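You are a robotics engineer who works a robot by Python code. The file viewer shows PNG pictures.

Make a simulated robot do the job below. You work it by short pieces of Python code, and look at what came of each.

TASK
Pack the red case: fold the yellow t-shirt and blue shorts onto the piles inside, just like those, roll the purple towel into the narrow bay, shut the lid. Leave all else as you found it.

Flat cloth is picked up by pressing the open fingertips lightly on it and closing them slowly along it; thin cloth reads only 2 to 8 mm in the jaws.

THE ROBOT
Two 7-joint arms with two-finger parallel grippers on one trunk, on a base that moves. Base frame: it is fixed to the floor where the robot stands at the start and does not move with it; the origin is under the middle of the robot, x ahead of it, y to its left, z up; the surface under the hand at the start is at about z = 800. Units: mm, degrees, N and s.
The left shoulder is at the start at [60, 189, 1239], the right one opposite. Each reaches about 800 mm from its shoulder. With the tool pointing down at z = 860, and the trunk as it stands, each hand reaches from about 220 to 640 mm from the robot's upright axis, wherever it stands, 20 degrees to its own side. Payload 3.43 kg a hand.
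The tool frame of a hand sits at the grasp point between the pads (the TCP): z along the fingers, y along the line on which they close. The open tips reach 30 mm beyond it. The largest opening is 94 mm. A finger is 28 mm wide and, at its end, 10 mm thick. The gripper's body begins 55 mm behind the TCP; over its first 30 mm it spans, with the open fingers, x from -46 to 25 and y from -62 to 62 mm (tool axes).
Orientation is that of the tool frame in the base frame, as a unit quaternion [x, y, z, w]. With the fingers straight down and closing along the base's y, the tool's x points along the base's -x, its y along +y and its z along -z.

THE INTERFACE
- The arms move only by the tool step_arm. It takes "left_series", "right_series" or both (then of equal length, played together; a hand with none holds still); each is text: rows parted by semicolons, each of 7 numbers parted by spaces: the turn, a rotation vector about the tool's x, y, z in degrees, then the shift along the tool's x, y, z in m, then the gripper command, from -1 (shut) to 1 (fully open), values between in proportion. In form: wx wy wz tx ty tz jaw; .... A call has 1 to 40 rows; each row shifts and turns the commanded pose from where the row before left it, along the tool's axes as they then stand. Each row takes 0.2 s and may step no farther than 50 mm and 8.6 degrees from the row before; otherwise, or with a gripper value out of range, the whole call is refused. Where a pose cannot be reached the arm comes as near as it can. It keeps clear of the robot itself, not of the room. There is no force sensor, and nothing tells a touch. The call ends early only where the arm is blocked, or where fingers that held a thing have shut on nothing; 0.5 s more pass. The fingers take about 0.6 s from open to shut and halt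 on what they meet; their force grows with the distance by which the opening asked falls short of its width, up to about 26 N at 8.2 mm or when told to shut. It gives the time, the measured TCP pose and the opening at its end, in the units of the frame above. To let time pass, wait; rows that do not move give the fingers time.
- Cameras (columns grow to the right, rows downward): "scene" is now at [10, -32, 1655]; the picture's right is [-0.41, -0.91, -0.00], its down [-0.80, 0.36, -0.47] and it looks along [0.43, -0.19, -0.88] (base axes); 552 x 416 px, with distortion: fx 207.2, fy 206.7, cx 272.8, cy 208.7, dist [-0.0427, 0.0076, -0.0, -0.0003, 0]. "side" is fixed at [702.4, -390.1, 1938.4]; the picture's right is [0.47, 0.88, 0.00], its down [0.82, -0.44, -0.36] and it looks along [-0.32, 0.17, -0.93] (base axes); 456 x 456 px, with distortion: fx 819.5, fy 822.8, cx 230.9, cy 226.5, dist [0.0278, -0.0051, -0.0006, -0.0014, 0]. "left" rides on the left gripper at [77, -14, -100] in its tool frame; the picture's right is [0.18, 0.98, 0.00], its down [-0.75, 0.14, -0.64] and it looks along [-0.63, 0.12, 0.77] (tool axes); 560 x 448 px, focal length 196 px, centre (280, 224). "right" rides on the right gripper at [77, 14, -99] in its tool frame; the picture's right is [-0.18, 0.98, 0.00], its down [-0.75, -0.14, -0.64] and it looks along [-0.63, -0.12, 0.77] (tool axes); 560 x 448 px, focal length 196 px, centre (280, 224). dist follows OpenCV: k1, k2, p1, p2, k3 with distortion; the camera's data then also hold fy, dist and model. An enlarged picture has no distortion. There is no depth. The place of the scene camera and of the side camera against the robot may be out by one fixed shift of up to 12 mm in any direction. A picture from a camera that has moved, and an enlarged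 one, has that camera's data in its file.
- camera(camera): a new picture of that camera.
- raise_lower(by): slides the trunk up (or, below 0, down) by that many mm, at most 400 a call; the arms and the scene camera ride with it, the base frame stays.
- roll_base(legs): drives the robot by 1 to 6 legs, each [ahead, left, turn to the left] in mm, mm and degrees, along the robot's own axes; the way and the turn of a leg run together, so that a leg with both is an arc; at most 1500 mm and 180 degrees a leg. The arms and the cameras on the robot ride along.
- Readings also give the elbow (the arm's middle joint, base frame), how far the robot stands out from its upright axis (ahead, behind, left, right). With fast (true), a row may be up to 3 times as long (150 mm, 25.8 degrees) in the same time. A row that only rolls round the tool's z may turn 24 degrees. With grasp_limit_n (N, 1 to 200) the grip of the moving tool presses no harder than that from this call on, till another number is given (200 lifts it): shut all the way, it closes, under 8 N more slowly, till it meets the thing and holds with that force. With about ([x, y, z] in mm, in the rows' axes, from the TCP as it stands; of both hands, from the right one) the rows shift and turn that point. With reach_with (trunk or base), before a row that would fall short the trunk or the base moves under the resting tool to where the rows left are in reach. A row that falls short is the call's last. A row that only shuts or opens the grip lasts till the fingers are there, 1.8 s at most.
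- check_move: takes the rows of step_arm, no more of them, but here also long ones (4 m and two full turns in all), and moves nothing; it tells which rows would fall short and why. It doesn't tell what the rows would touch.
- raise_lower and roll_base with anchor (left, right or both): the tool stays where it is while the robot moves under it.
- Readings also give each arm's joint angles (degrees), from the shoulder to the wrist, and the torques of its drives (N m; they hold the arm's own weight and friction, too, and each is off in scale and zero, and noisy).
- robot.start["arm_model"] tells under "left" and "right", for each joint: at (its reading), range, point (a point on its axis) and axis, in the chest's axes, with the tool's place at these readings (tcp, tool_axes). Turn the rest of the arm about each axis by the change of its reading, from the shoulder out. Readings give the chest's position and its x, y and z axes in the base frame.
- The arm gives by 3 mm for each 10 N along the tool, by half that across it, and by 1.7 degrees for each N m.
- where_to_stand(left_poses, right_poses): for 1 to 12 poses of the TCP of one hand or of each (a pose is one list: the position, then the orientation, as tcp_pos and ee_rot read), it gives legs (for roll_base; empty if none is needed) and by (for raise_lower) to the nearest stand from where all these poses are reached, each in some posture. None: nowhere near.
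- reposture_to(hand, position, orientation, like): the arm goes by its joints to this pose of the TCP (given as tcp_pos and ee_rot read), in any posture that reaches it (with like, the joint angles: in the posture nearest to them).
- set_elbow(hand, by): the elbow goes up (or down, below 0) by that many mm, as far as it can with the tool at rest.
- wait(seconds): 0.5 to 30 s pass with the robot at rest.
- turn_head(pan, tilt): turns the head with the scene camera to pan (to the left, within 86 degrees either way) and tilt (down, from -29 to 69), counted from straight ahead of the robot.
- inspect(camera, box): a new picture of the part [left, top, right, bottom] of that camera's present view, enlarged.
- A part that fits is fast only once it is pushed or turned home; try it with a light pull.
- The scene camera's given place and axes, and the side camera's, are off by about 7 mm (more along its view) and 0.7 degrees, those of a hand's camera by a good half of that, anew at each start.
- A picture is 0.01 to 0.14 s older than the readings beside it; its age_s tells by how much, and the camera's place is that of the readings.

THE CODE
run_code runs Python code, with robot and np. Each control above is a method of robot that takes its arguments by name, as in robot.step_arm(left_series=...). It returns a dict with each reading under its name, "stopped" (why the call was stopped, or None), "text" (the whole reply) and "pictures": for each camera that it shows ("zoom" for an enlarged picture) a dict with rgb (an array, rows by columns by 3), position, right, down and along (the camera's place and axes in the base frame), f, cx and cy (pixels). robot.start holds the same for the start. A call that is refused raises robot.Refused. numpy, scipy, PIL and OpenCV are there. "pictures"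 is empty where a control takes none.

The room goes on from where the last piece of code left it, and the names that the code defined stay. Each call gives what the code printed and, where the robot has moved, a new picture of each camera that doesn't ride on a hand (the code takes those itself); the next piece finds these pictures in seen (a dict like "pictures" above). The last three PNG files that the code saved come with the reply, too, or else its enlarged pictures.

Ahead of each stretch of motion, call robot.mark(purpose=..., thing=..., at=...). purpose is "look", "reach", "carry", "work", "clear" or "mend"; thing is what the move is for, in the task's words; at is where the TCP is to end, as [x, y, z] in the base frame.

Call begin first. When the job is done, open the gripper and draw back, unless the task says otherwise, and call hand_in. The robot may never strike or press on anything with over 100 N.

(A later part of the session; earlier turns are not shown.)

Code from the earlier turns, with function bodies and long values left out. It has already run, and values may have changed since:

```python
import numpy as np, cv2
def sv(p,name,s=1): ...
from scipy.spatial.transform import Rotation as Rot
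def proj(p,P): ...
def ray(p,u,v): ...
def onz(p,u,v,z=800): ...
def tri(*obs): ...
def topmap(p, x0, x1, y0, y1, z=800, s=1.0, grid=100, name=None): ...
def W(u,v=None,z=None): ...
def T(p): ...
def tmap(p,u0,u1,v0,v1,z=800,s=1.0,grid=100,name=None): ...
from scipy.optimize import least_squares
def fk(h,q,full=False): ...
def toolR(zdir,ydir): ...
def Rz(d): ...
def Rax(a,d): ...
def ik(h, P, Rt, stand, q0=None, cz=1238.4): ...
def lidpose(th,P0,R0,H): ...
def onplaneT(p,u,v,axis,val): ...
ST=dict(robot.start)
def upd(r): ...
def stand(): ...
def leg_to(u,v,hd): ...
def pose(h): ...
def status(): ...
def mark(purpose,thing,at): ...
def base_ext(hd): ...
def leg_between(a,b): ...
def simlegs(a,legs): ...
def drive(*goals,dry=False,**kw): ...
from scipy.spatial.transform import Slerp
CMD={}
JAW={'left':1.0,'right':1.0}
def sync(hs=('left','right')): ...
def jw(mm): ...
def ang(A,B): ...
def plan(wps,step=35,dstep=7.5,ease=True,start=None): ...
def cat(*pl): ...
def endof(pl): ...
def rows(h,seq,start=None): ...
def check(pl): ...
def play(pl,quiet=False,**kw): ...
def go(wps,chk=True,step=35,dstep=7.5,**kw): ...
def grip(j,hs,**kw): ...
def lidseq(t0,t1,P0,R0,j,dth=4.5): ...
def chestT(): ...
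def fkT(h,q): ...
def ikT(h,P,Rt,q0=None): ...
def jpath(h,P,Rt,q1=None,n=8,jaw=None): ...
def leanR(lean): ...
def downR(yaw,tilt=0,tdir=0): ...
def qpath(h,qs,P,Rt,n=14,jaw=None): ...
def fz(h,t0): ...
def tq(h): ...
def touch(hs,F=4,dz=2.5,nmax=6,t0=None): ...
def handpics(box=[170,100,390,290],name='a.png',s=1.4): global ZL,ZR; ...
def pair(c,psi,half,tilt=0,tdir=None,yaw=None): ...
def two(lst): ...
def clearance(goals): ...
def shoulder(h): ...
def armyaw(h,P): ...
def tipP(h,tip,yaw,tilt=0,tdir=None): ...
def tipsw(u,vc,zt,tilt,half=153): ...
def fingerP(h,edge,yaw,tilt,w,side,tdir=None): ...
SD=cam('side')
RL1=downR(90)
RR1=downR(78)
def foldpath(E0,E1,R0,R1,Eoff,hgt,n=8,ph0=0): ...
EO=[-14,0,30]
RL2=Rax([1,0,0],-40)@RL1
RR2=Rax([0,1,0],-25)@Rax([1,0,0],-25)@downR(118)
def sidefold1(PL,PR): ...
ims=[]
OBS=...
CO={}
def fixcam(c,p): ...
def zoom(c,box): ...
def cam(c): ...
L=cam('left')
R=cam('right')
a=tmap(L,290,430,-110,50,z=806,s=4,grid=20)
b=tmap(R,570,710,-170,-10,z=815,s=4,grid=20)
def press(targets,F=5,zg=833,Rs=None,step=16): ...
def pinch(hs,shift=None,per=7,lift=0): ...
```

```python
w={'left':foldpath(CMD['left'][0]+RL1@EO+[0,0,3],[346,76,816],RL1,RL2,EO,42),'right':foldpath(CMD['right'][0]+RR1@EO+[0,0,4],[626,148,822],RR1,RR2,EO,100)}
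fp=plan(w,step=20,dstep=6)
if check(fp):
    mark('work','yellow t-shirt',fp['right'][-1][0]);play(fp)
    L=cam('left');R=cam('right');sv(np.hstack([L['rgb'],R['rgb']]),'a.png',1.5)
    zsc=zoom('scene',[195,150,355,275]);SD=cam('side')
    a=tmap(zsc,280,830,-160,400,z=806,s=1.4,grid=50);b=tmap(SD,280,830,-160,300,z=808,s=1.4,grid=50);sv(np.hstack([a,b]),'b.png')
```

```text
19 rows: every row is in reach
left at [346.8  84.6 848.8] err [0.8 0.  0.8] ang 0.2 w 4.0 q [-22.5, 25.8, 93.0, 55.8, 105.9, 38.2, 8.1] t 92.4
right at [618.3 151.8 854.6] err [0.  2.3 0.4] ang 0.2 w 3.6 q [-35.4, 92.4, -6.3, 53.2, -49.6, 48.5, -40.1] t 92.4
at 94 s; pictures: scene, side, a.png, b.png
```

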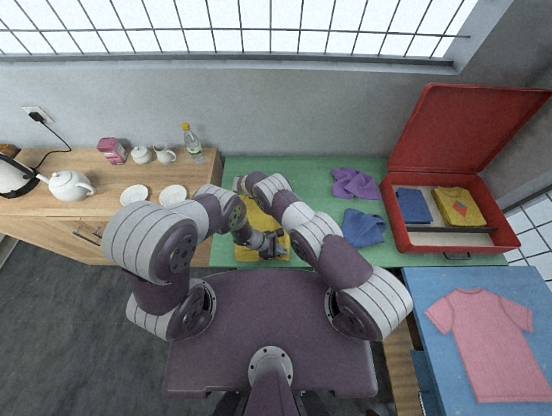

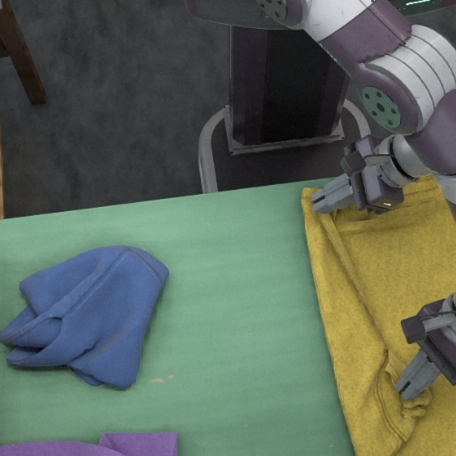

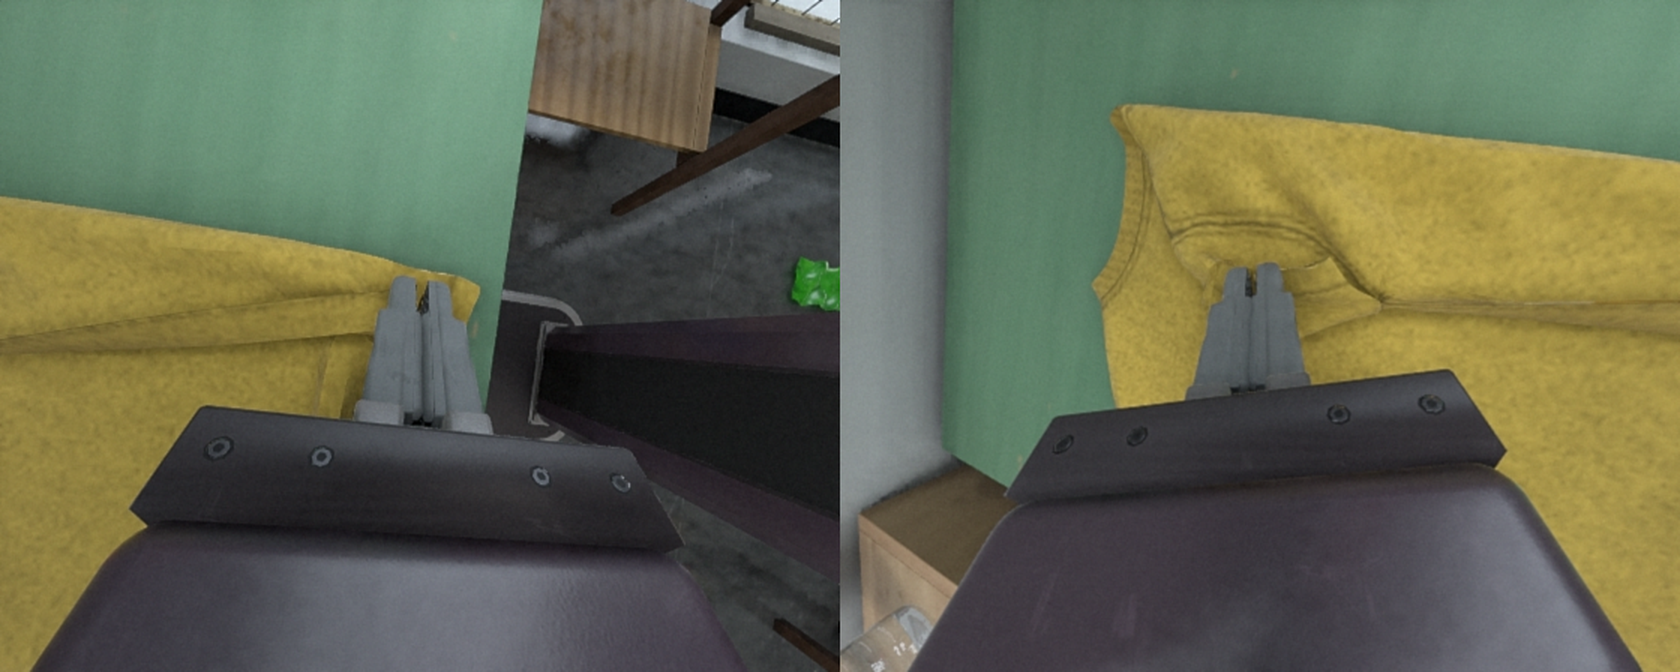

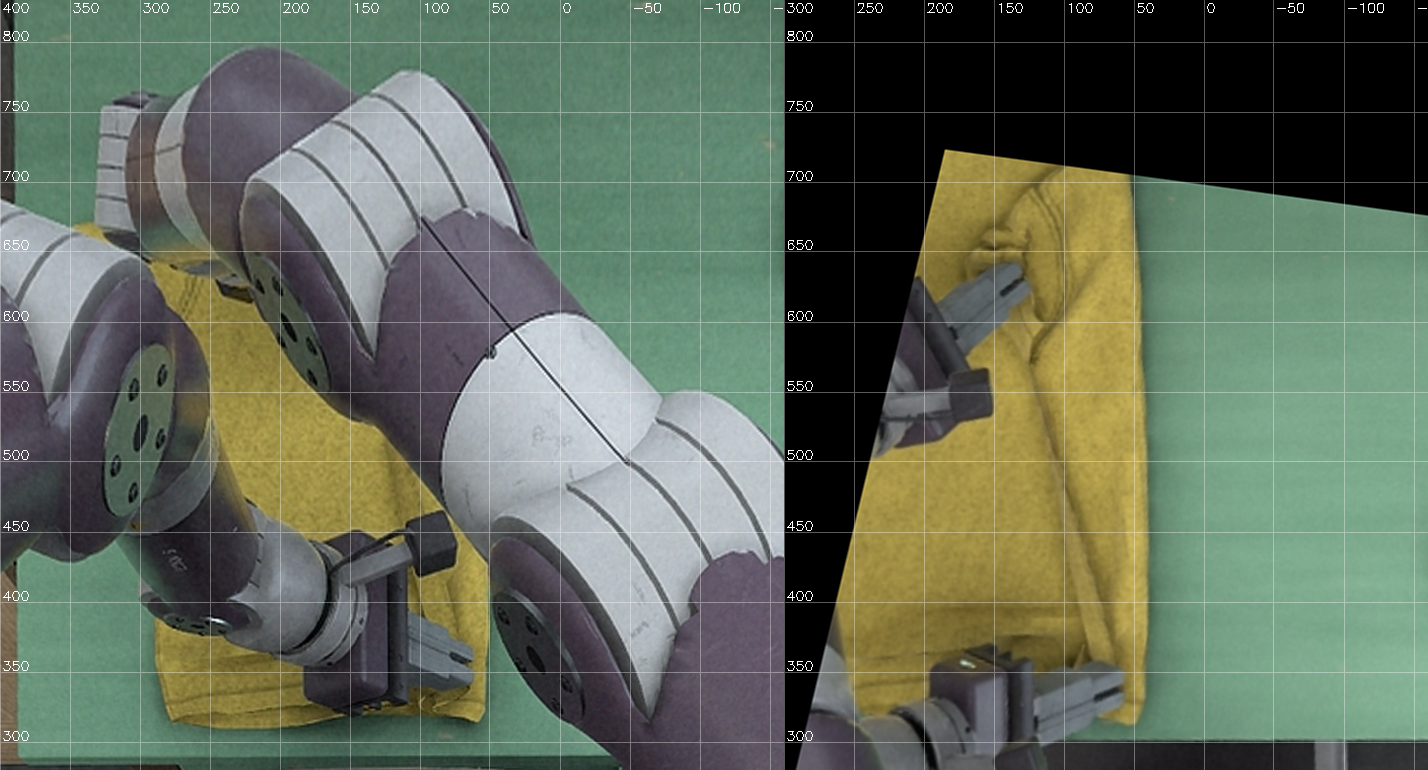

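```python
a=tmap(R,480,800,-20,260,z=812,s=2.6,grid=20);zsd=zoom('side',[230,170,456,456]);b=tmap(zsd,290,720,0,230,z=812,s=1.935,grid=20)
n=min(a.shape[0],b.shape[0]);sv(np.hstack([a[:n],b[:n]]),'a.png')
```

```text
at 94 s; pictures: a.png
```

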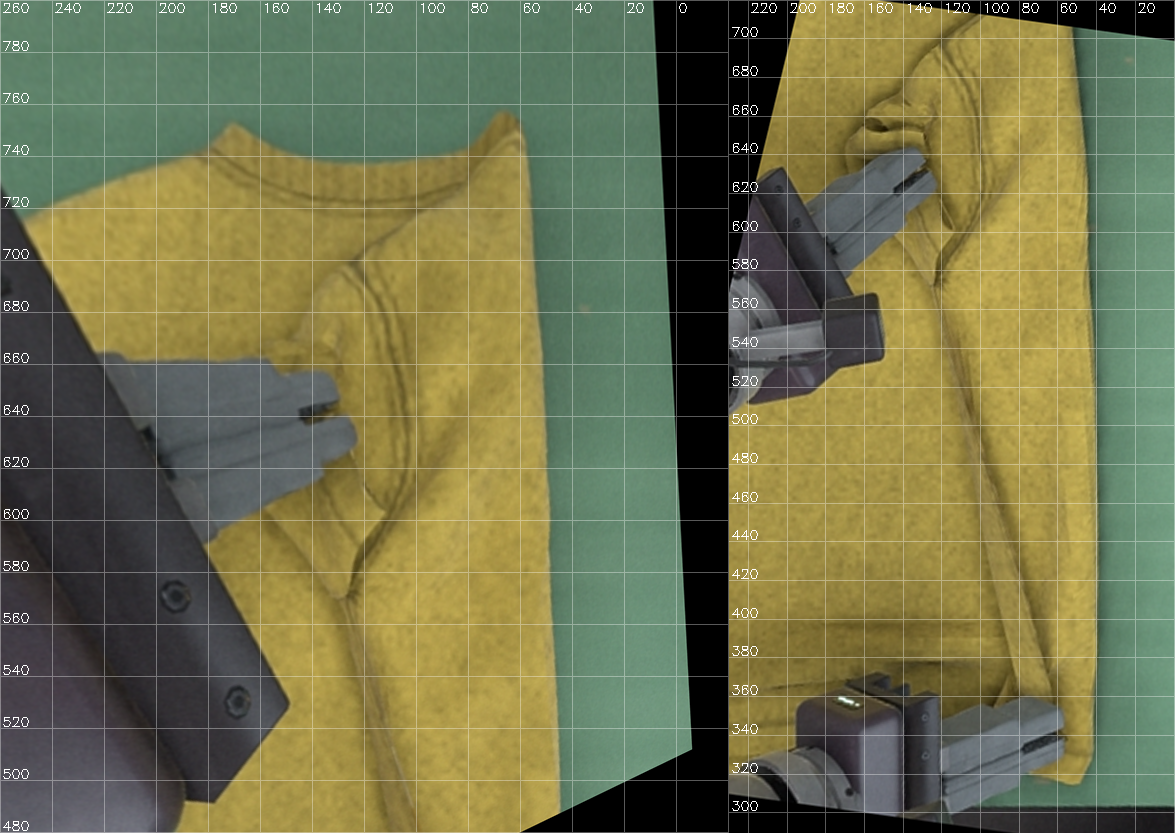

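```python
def Epose(E,Rr,Eoff=EO,j=-1): return (np.array(E,float)-Rr@np.array(Eoff,float),Rr,j)
slL=Slerp([0,1],Rot.from_matrix([RL1,RL2]));slR=Slerp([0,1],Rot.from_matrix([RR1,RR2]))
def sL(s): return slL(s).as_matrix()
def sR(s): return slR(s).as_matrix()
back=plan({'left':[Epose([346,52,846],sL(.85)),Epose([346,24,852],sL(.6)),Epose([346,4,842],sL(.45))],
           'right':[Epose([632,95,888],sR(.85)),Epose([636,25,912],sR(.6)),Epose([636,-32,892],sR(.4))]},step=24,dstep=6)
fw=plan({'left':[Epose([346,26,842],sL(.65)),Epose([346,46,833],sL(.9)),Epose([346,57,818],RL2)],
         'right':[Epose([640,30,890],sR(.65)),Epose([644,85,866],sR(.9)),Epose([646,112,826],RR2)]},step=20,dstep=6,start=endof(back))
if check(cat(back,fw)):
    mark('mend','yellow t-shirt',fw['right'][-1][0]);play(cat(back,fw))
    R=cam('right');a=tmap(R,480,800,-20,260,z=812,s=2.6,grid=20);zsd=zoom('side',[230,170,456,456]);b=tmap(zsd,290,720,0,230,z=812,s=1.935,grid=20)
    n=min(a.shape[0],b.shape[0]);sv(np.hstack([a[:n],b[:n]]),'a.png')
```

```text
22 rows: every row is in reach
left at [347.2  65.8 851.3] err [1.2 0.3 1.3] ang 0.4 w 4.0 q [-26.2, 30.5, 83.7, 63.0, 112.9, 39.1, 3.8] t 98.9
right at [638.1 115.6 858.8] err [-0.1  2.2  0.6] ang 0.2 w 3.6 q [-30.8, 88.3, -0.7, 52.5, -51.7, 45.8, -42.0] t 98.9
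at 99 s; pictures: scene, side, a.png
```

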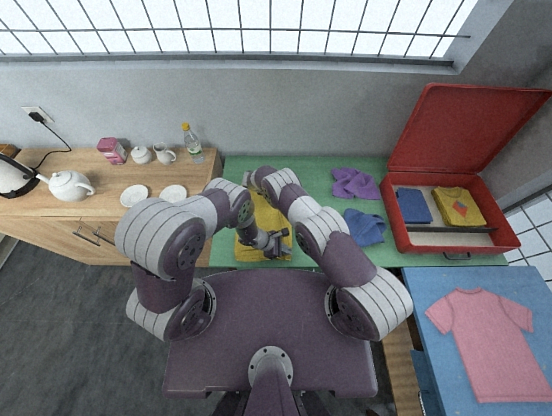

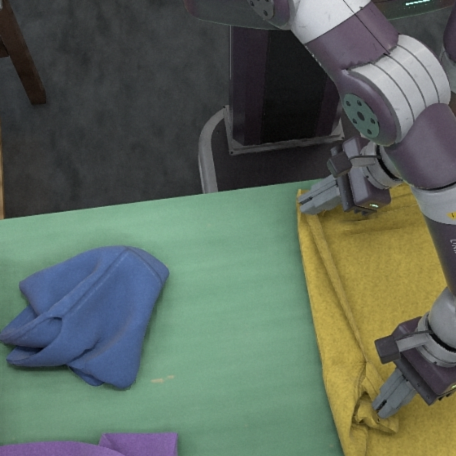

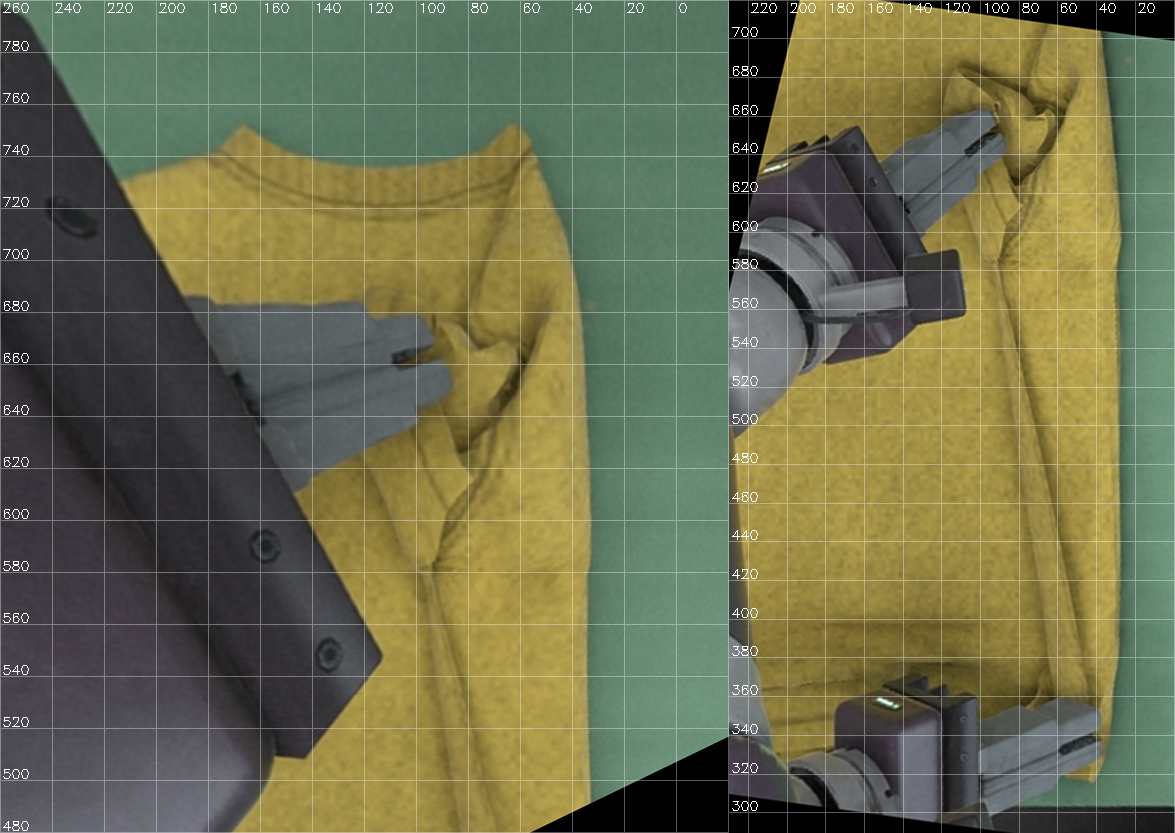

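```python
mark('clear','yellow t-shirt',CMD['right'][0]+[0,20,50])
pl={h:[(CMD[h][0],CMD[h][1],jw(22)),(CMD[h][0]+[0,2,4],CMD[h][1],jw(34))] for h in('left','right')}
p2=plan({'left':[(CMD['left'][0]+[0,14,42],sL(.6),jw(34))],'right':[(CMD['right'][0]+[0,20,50],sR(.8),jw(34))]},step=20,start=endof(pl))
play(cat(pl,p2))
def view1():
    global R,L,zsd
    R=cam('right');L=cam('left');a=tmap(R,480,800,-20,260,z=812,s=2.6,grid=20);zsd=zoom('side',[230,170,456,456]);b=tmap(zsd,290,720,0,230,z=812,s=1.935,grid=20)
    n=min(a.shape[0],b.shape[0]);sv(np.hstack([a[:n],b[:n]]),'a.png');sv(np.hstack([L['rgb'],R['rgb']]),'b.png',1.5)
view1()
```

```text
left at [346.7  79.9 893. ] err [0.7 0.3 1. ] ang 0.5 w 34.0 q [-32.6, 18.6, 74.2, 80.1, 106.8, 21.3, 16.8] t 101.5
right at [639.5 135.7 908.5] err [1.2 2.2 0.3] ang 0.3 w 34.6 q [-30.5, 82.9, -3.3, 53.7, -38.0, 49.7, -48.3] t 101.5
at 101 s; pictures: scene, side, a.png, b.png
```

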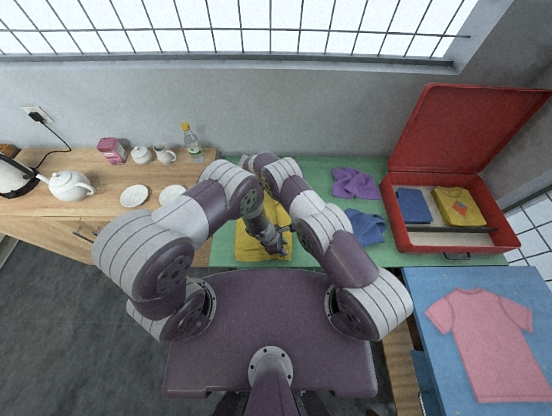

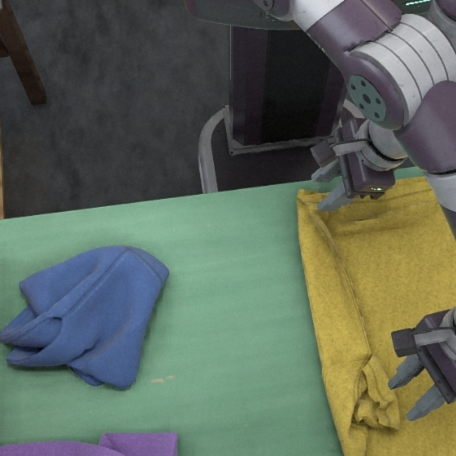

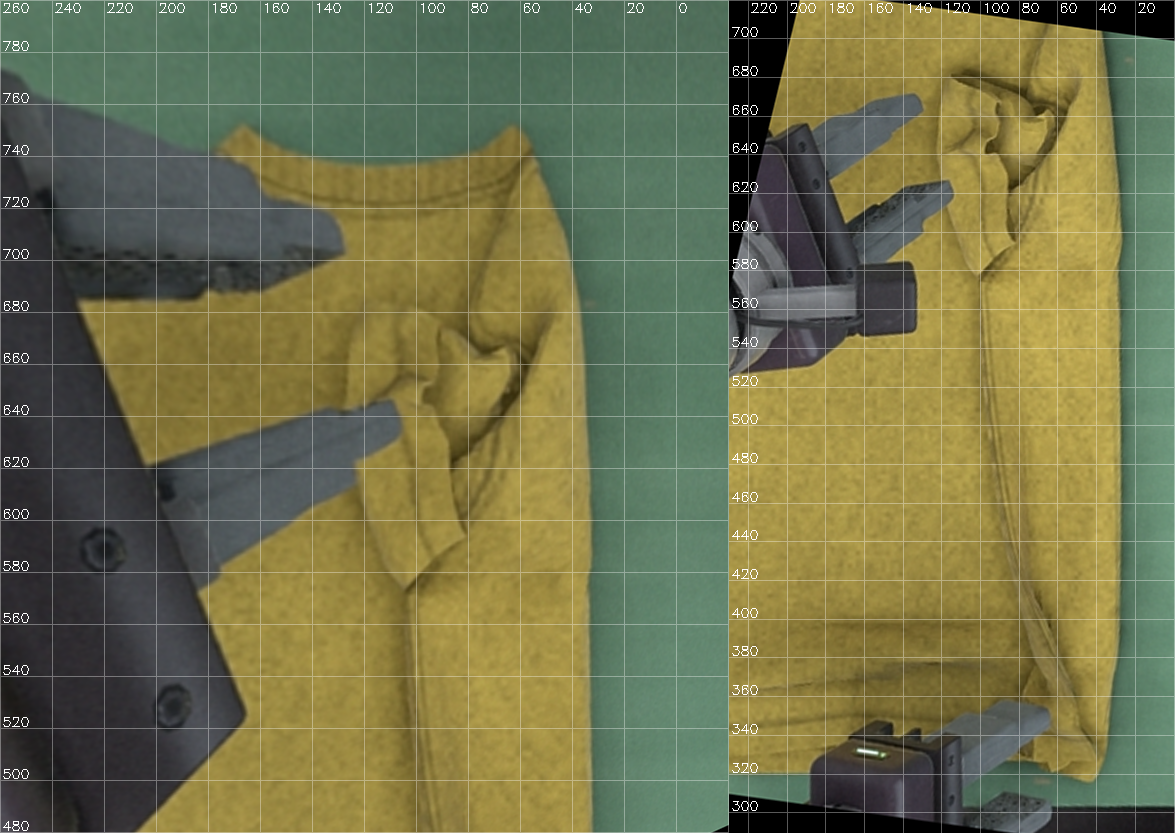

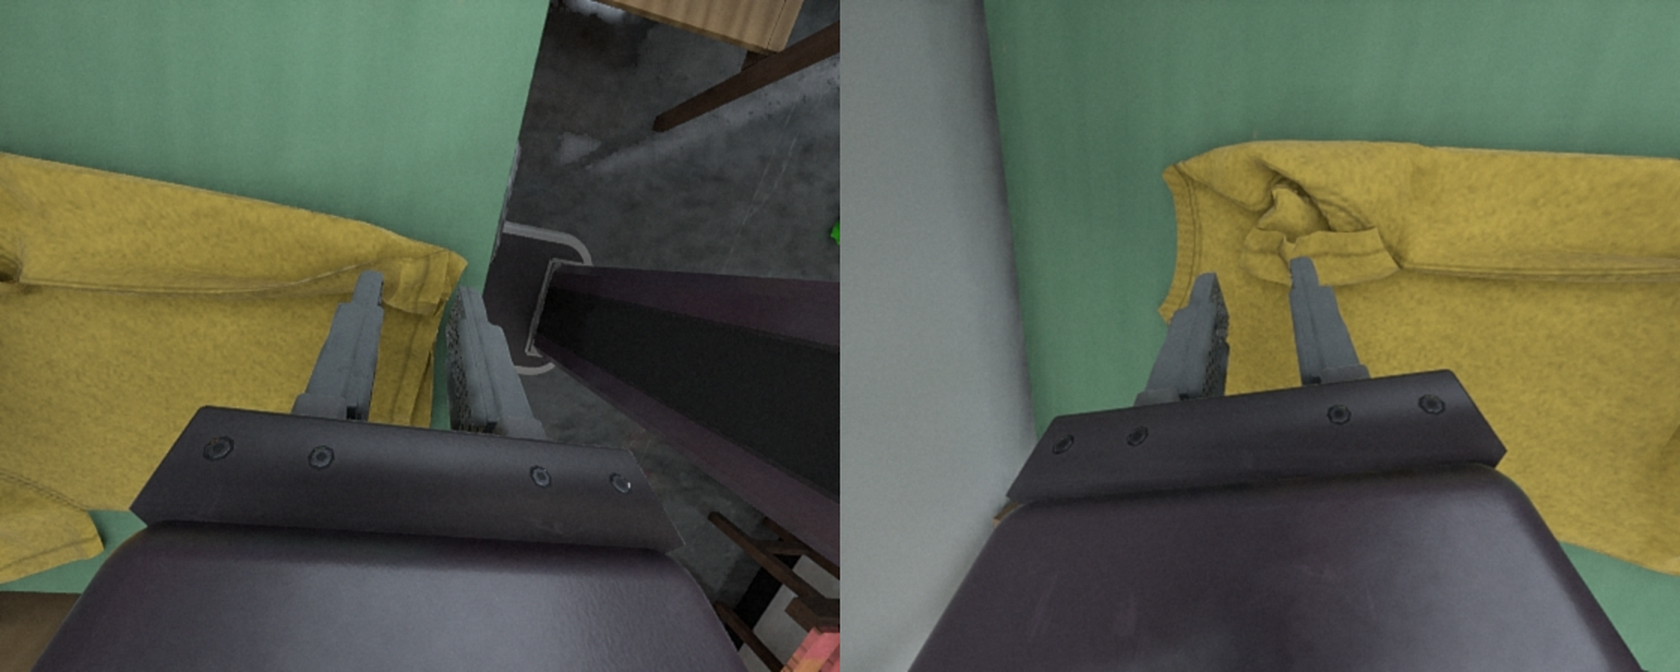

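```python
ZR=zoom('right',[235,85,395,213]);sv(ZR,'a.png',1.7)
zs=zoom('side',[330,340,430,440]);sv(zs,'b.png',1.8)
ZL=zoom('left',[190,125,330,237]);sv(ZL,'c.png',1.5)
```

```text
at 101 s; pictures: a.png, b.png, c.png
```

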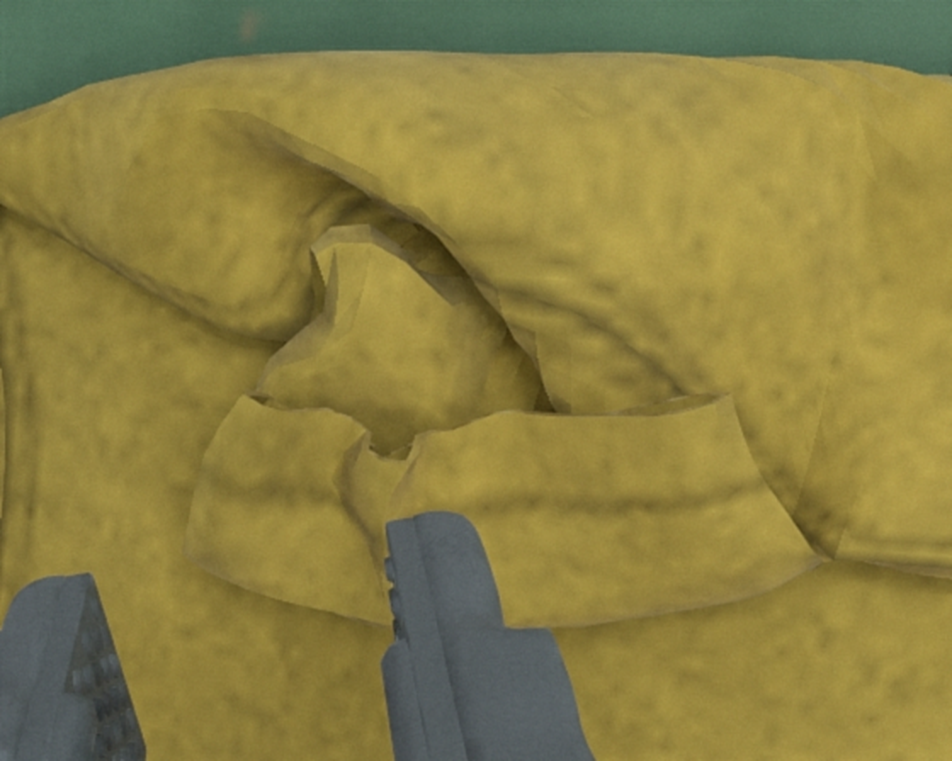

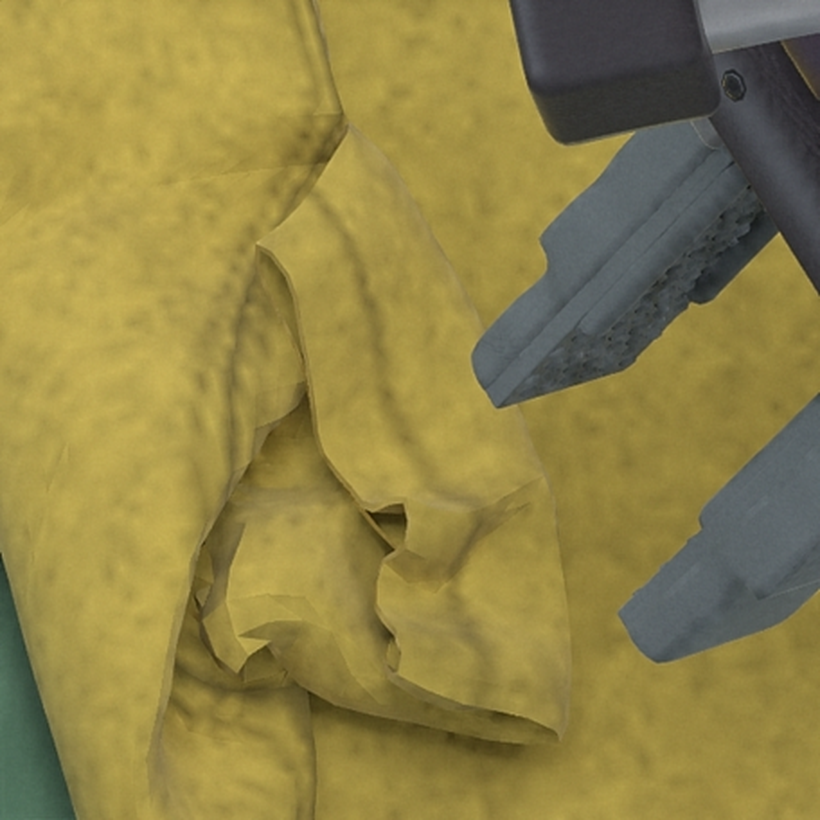

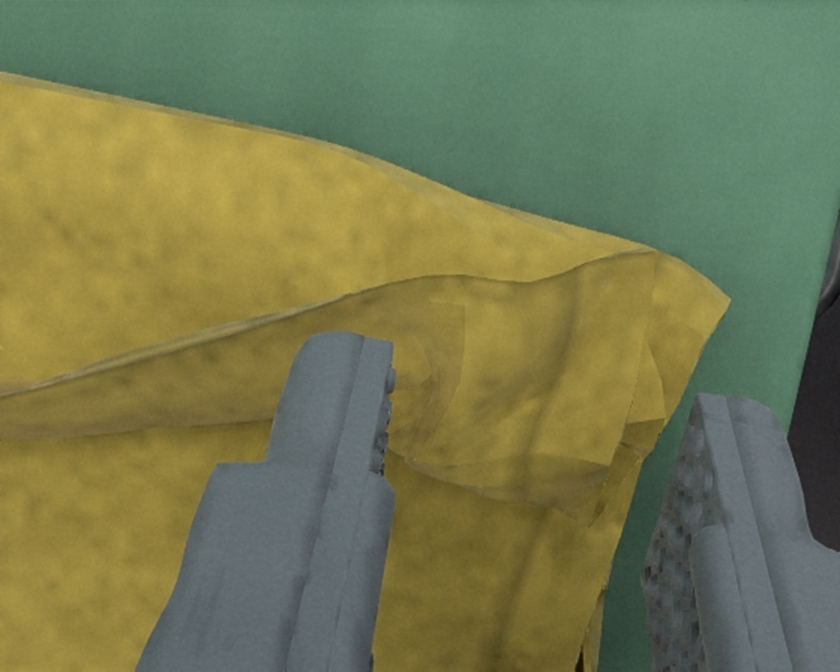

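```python
for nm,a,b in [('cuff low',(732,394),(258,243)),('cuff top',(247,396),(390,675)),('pleat',(312,248),(243,672)),('armpit',(835,560),(348,122)),('curl top',(190,555),(560,742)),('cuff mid',(415,434),(367,508))]:
    X,e=tri((ZR,a[0]/1.7,a[1]/1.7),(zs,b[0]/1.8,b[1]/1.8));print(nm,T(X),e)
for a in [(655,252),(440,275),(250,320),(730,298),(590,520),(410,460)]: print(a,T(onz(ZL,a[0]/1.5,a[1]/1.5,816)))
print(T(ZR['position']),T(ZL['position']))
```

```text
cuff low [594.6  81.8 815.9] [1.2, 1.2]
cuff top [670.4  90.  824.2] [2.0, 2.0]
pleat [665.2  66.3 816.6] [0.5, 0.5]
armpit [571.2 104.8 797.7] [2.9, 2.9]
curl top [682.7 118.8 809. ] [2.2, 2.2]
cuff mid [642.2  92.7 815.5] [1.5, 1.5]
(655, 252) [327.1  37.6 816. ]
(440, 275) [361.6  47.5 816. ]
(250, 320) [391.2  59.9 816. ]
(730, 298) [313.1  42.7 816. ]
(590, 520) [329.4  84.1 816. ]
(410, 460) [362.   78.6 816. ]
[ 611.1   99.8 1027.7] [ 361.1   44.3 1017.3]
at 101 s; pictures: none, as the robot has not moved
```

```python
RLb=sL(.6);RRb=Rax([0,1,0],-14)@Rax([1,0,0],-8)@downR(100)
def brush(h,pts,Rr,j=jw(13)): return [Epose(p,Rr,EO,j) for p in pts]
p1=plan({'left':brush('left',[[349,42,835],[349,42,811]],RLb),'right':brush('right',[[652,72,850],[650,70,817]],RRb)},step=22)
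p2=plan({'left':brush('left',[[347,80,811],[345,112,813],[345,135,845]],RLb),'right':brush('right',[[640,130,815],[630,185,815],[625,200,850]],RRb)},step=15,start=endof(p1))
if check(cat(p1,p2)):
    mark('mend','yellow t-shirt',p2['right'][-1][0]);play(cat(p1,p2));view1()
```

```text
19 rows: every row is in reach
left at [345.1 135.  878.5] err [0.1 0.5 0.4] ang 0.3 w 13.2 q [-22.1, 16.4, 81.0, 79.0, 104.0, 23.1, 8.4] t 105.8
right at [621.  192.3 881.1] err [ 1.3  1.8 -0.2] ang 0.4 w 13.5 q [-31.7, 83.9, -2.1, 52.1, -22.0, 40.7, -50.3] t 105.8
at 106 s; pictures: scene, side, a.png, b.png
```

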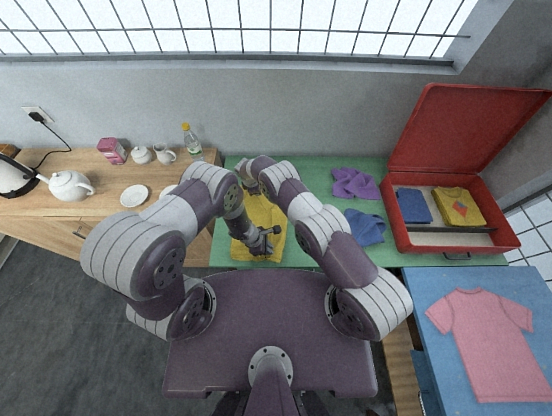

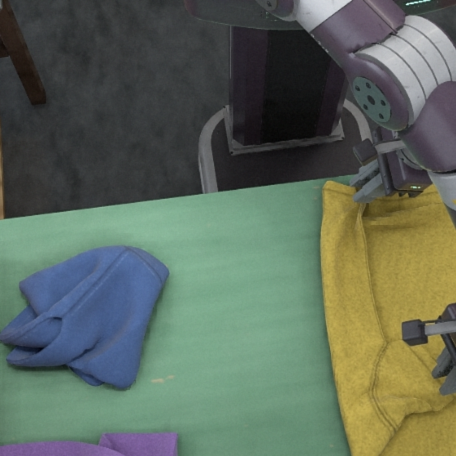

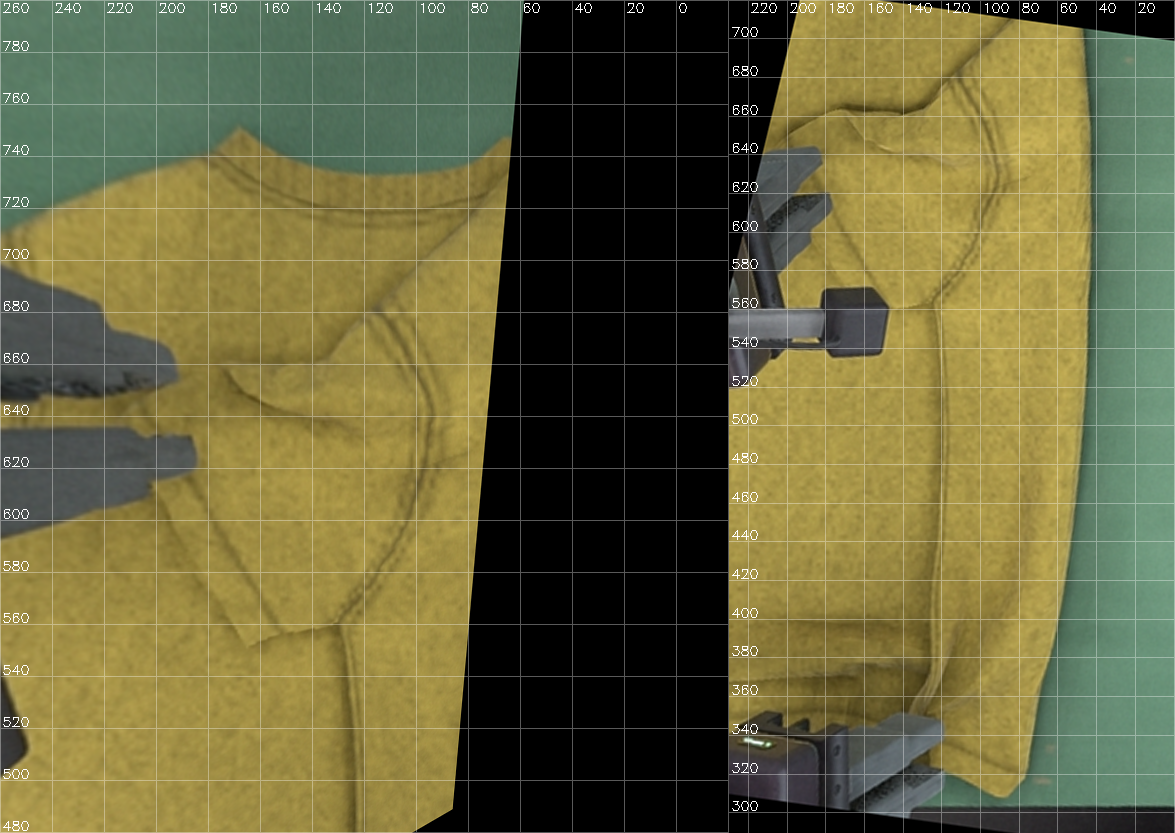

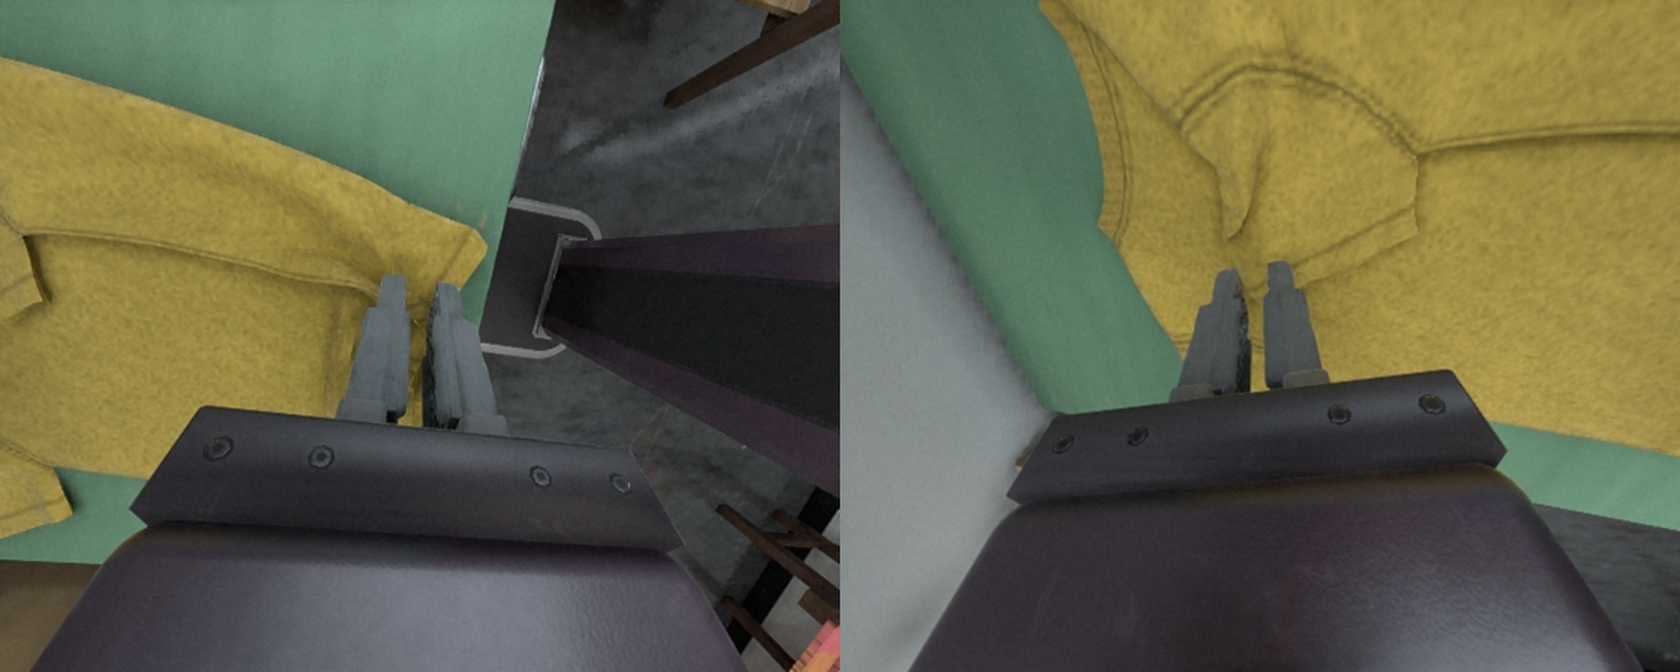

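```python
zsc=zoom('scene',[195,150,355,275])
ims=[tmap(p,280,800,-20,420,z=808,s=1.3,grid=50) for p in (L,R,zsc)];sv(np.hstack(ims),'a.png')
```

```text
at 106 s; pictures: a.png
```

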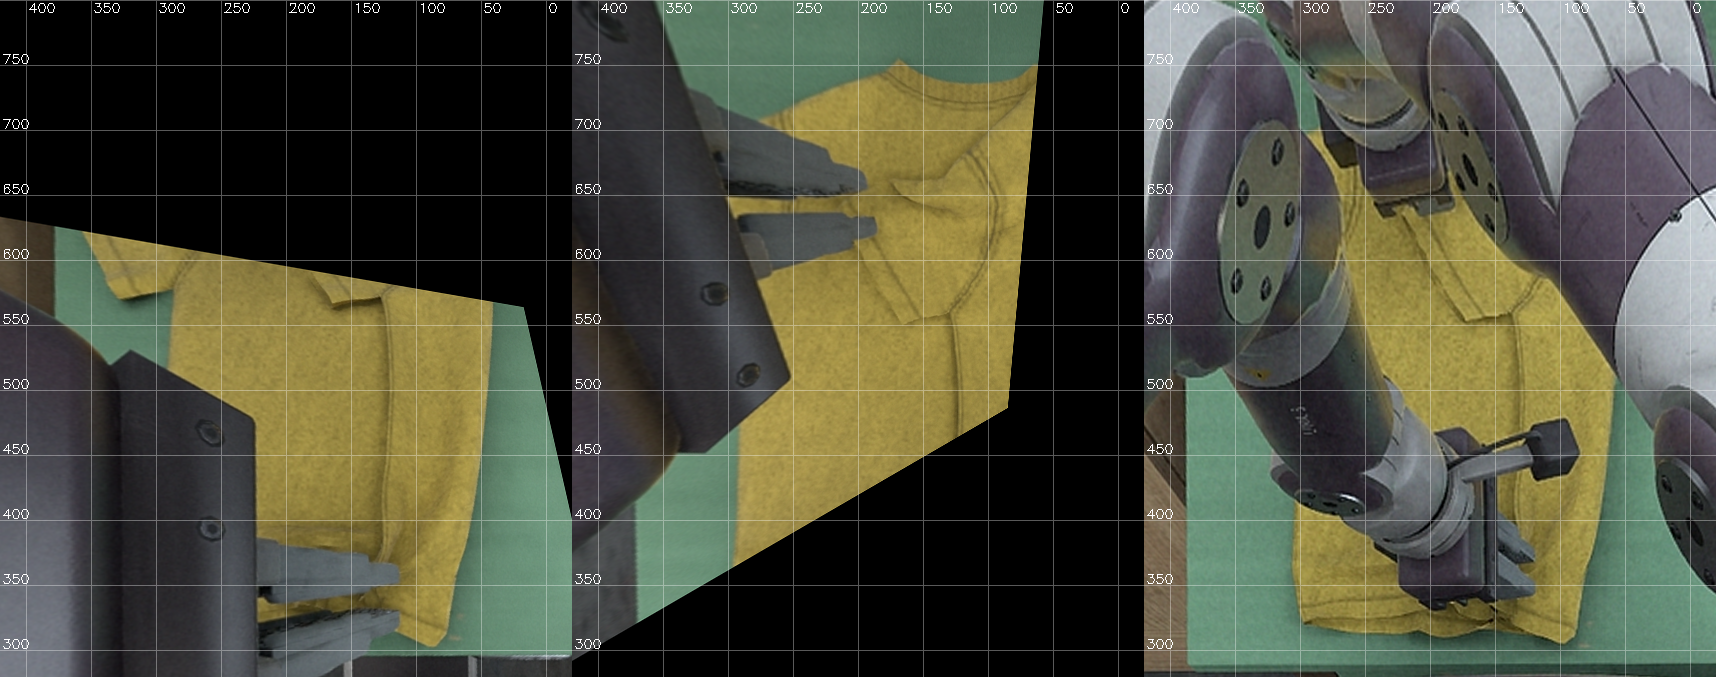

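```python
pl=plan({'left':[([370,240,915],downR(75,8,-30),jw(20)),([500,320,920],downR(45),jw(30)),([600,345,900],downR(10),jw(32)),([605,345,895],downR(0),jw(32))],
         'right':[([580,110,915],downR(80,8,20),jw(13)),([460,50,915],downR(50),jw(14)),([345,95,880],downR(10),jw(16)),([338,100,850],downR(0),jw(16))]},step=40,dstep=8.3)
if check(pl):
    mark('mend','yellow t-shirt',[338,62,836]);play(pl)
    zsd=zoom('side',[270,150,456,336]);sv(zsd,'a.png',1.6)
    L=cam('left');R=cam('right');sv(np.hstack([L['rgb'],R['rgb']]),'b.png',1.5)
```

```text
15 rows: every row is in reach
left at [605.2 344.5 894.5] err [ 0.2 -0.5 -0.5] ang 0.4 w 30.4 q [3.5, 78.0, -13.4, 81.5, 0.5, 33.7, -4.3] t 110.4
right at [338.8 102.1 850.3] err [0.8 2.1 0.3] ang 0.3 w 16.5 q [-36.9, 34.5, 57.7, 88.2, 24.1, -0.4, 13.4] t 110.4
at 110 s; pictures: scene, side, a.png, b.png
```

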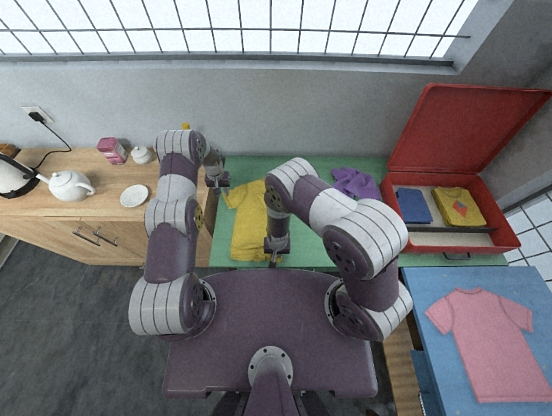

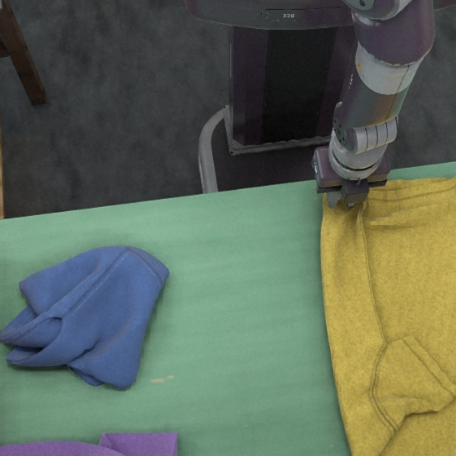

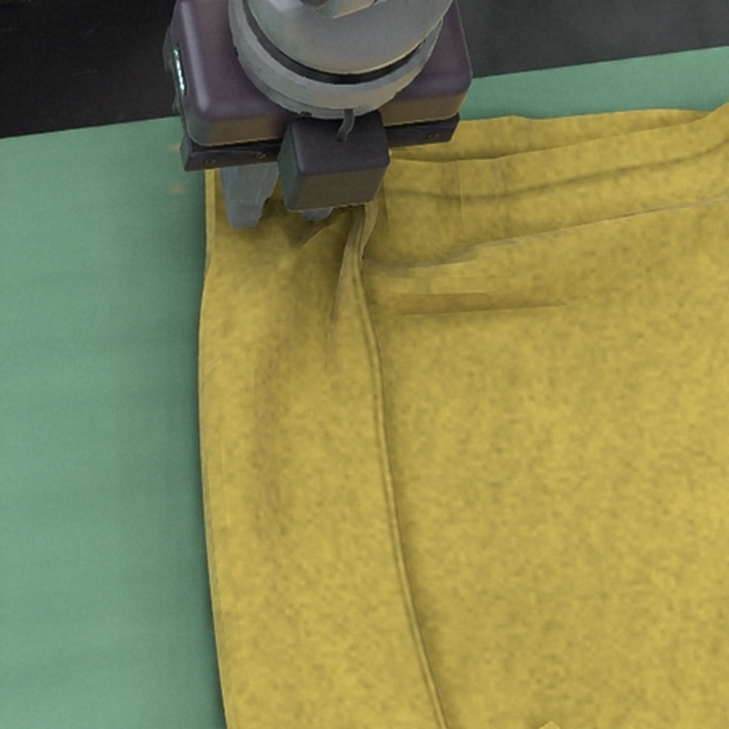

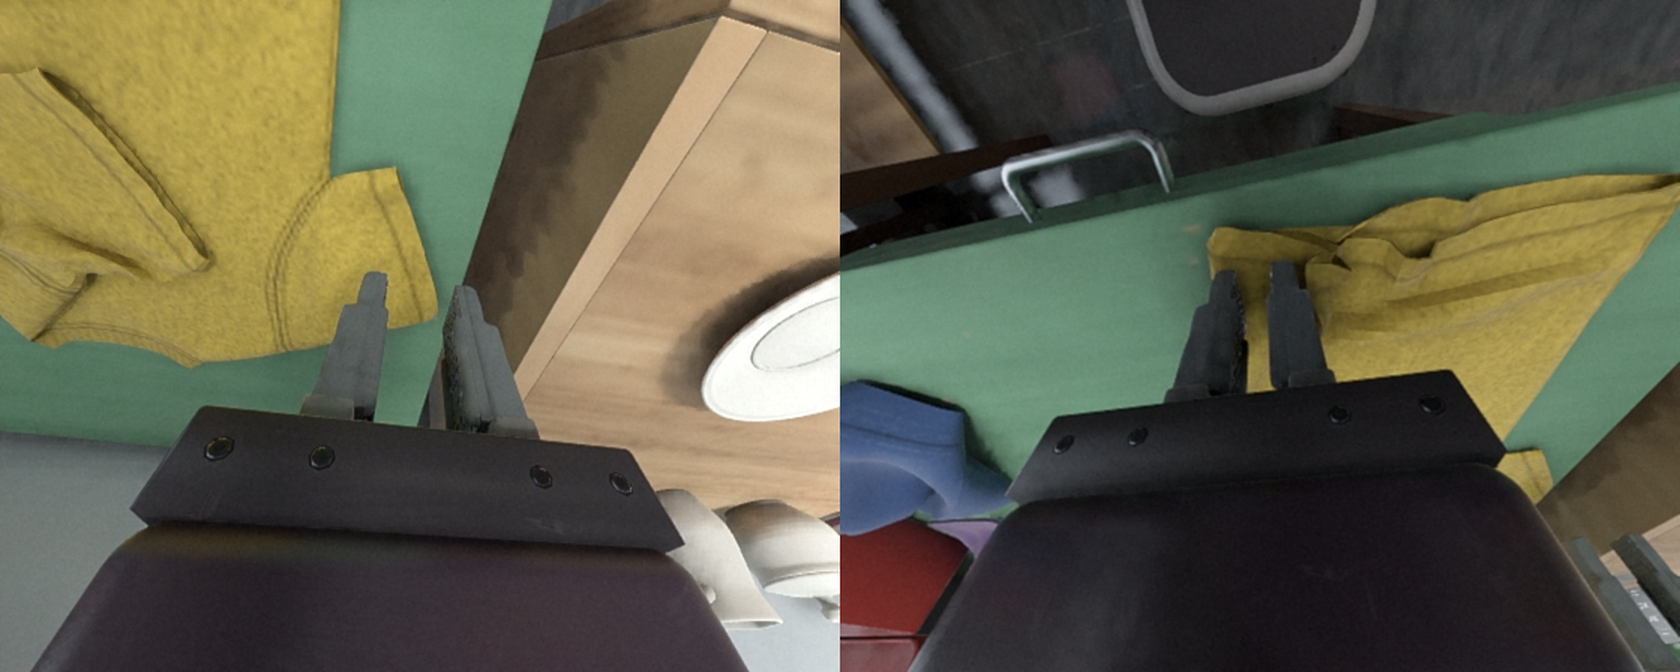

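```python
t0=tq('right')
go({'right':[([338,98,836],None)]},step=12,chk=False); print(fz('right',t0))
e=pose('right')[0][2]-CMD['right'][0][2]
zz=836 if e>1.2 else 834
go({'right':[([338,94,zz],None),([338,62,zz],None)]},step=12)
go({'right':[([338,64,875],None)]},step=25,chk=False)
R=cam('right');zsd=zoom('side',[230,150,456,456]);b=tmap(zsd,290,720,0,260,z=810,s=1.9,grid=20);a=tmap(L,440,790,100,400,z=808,s=2.334,grid=20);n=min(a.shape[0],b.shape[0]);sv(np.hstack([a[:n],b[:n]]),'a.png');sv(R,'b.png',1.5)
```

```text
right at [339.1 100.8 837.9] err [1.1 2.8 1.9] ang 0.3 w 13.5 q [-36.5, 35.8, 60.2, 84.5, 23.8, -0.3, 13.3] t 111.4
2.5277666683137197
5 rows: every row is in reach
right at [339.4  65.  837.5] err [1.4 3.  1.5] ang 0.1 w 13.9 q [-30.0, 27.5, 73.3, 79.0, 20.1, 0.1, 10.4] t 113.0
right at [338.9  66.3 875.5] err [0.9 2.3 0.5] ang 0.1 w 16.8 q [-30.5, 23.6, 64.8, 91.5, 20.4, -0.2, 10.7] t 114.1
at 114 s; pictures: scene, side, a.png, b.png
```

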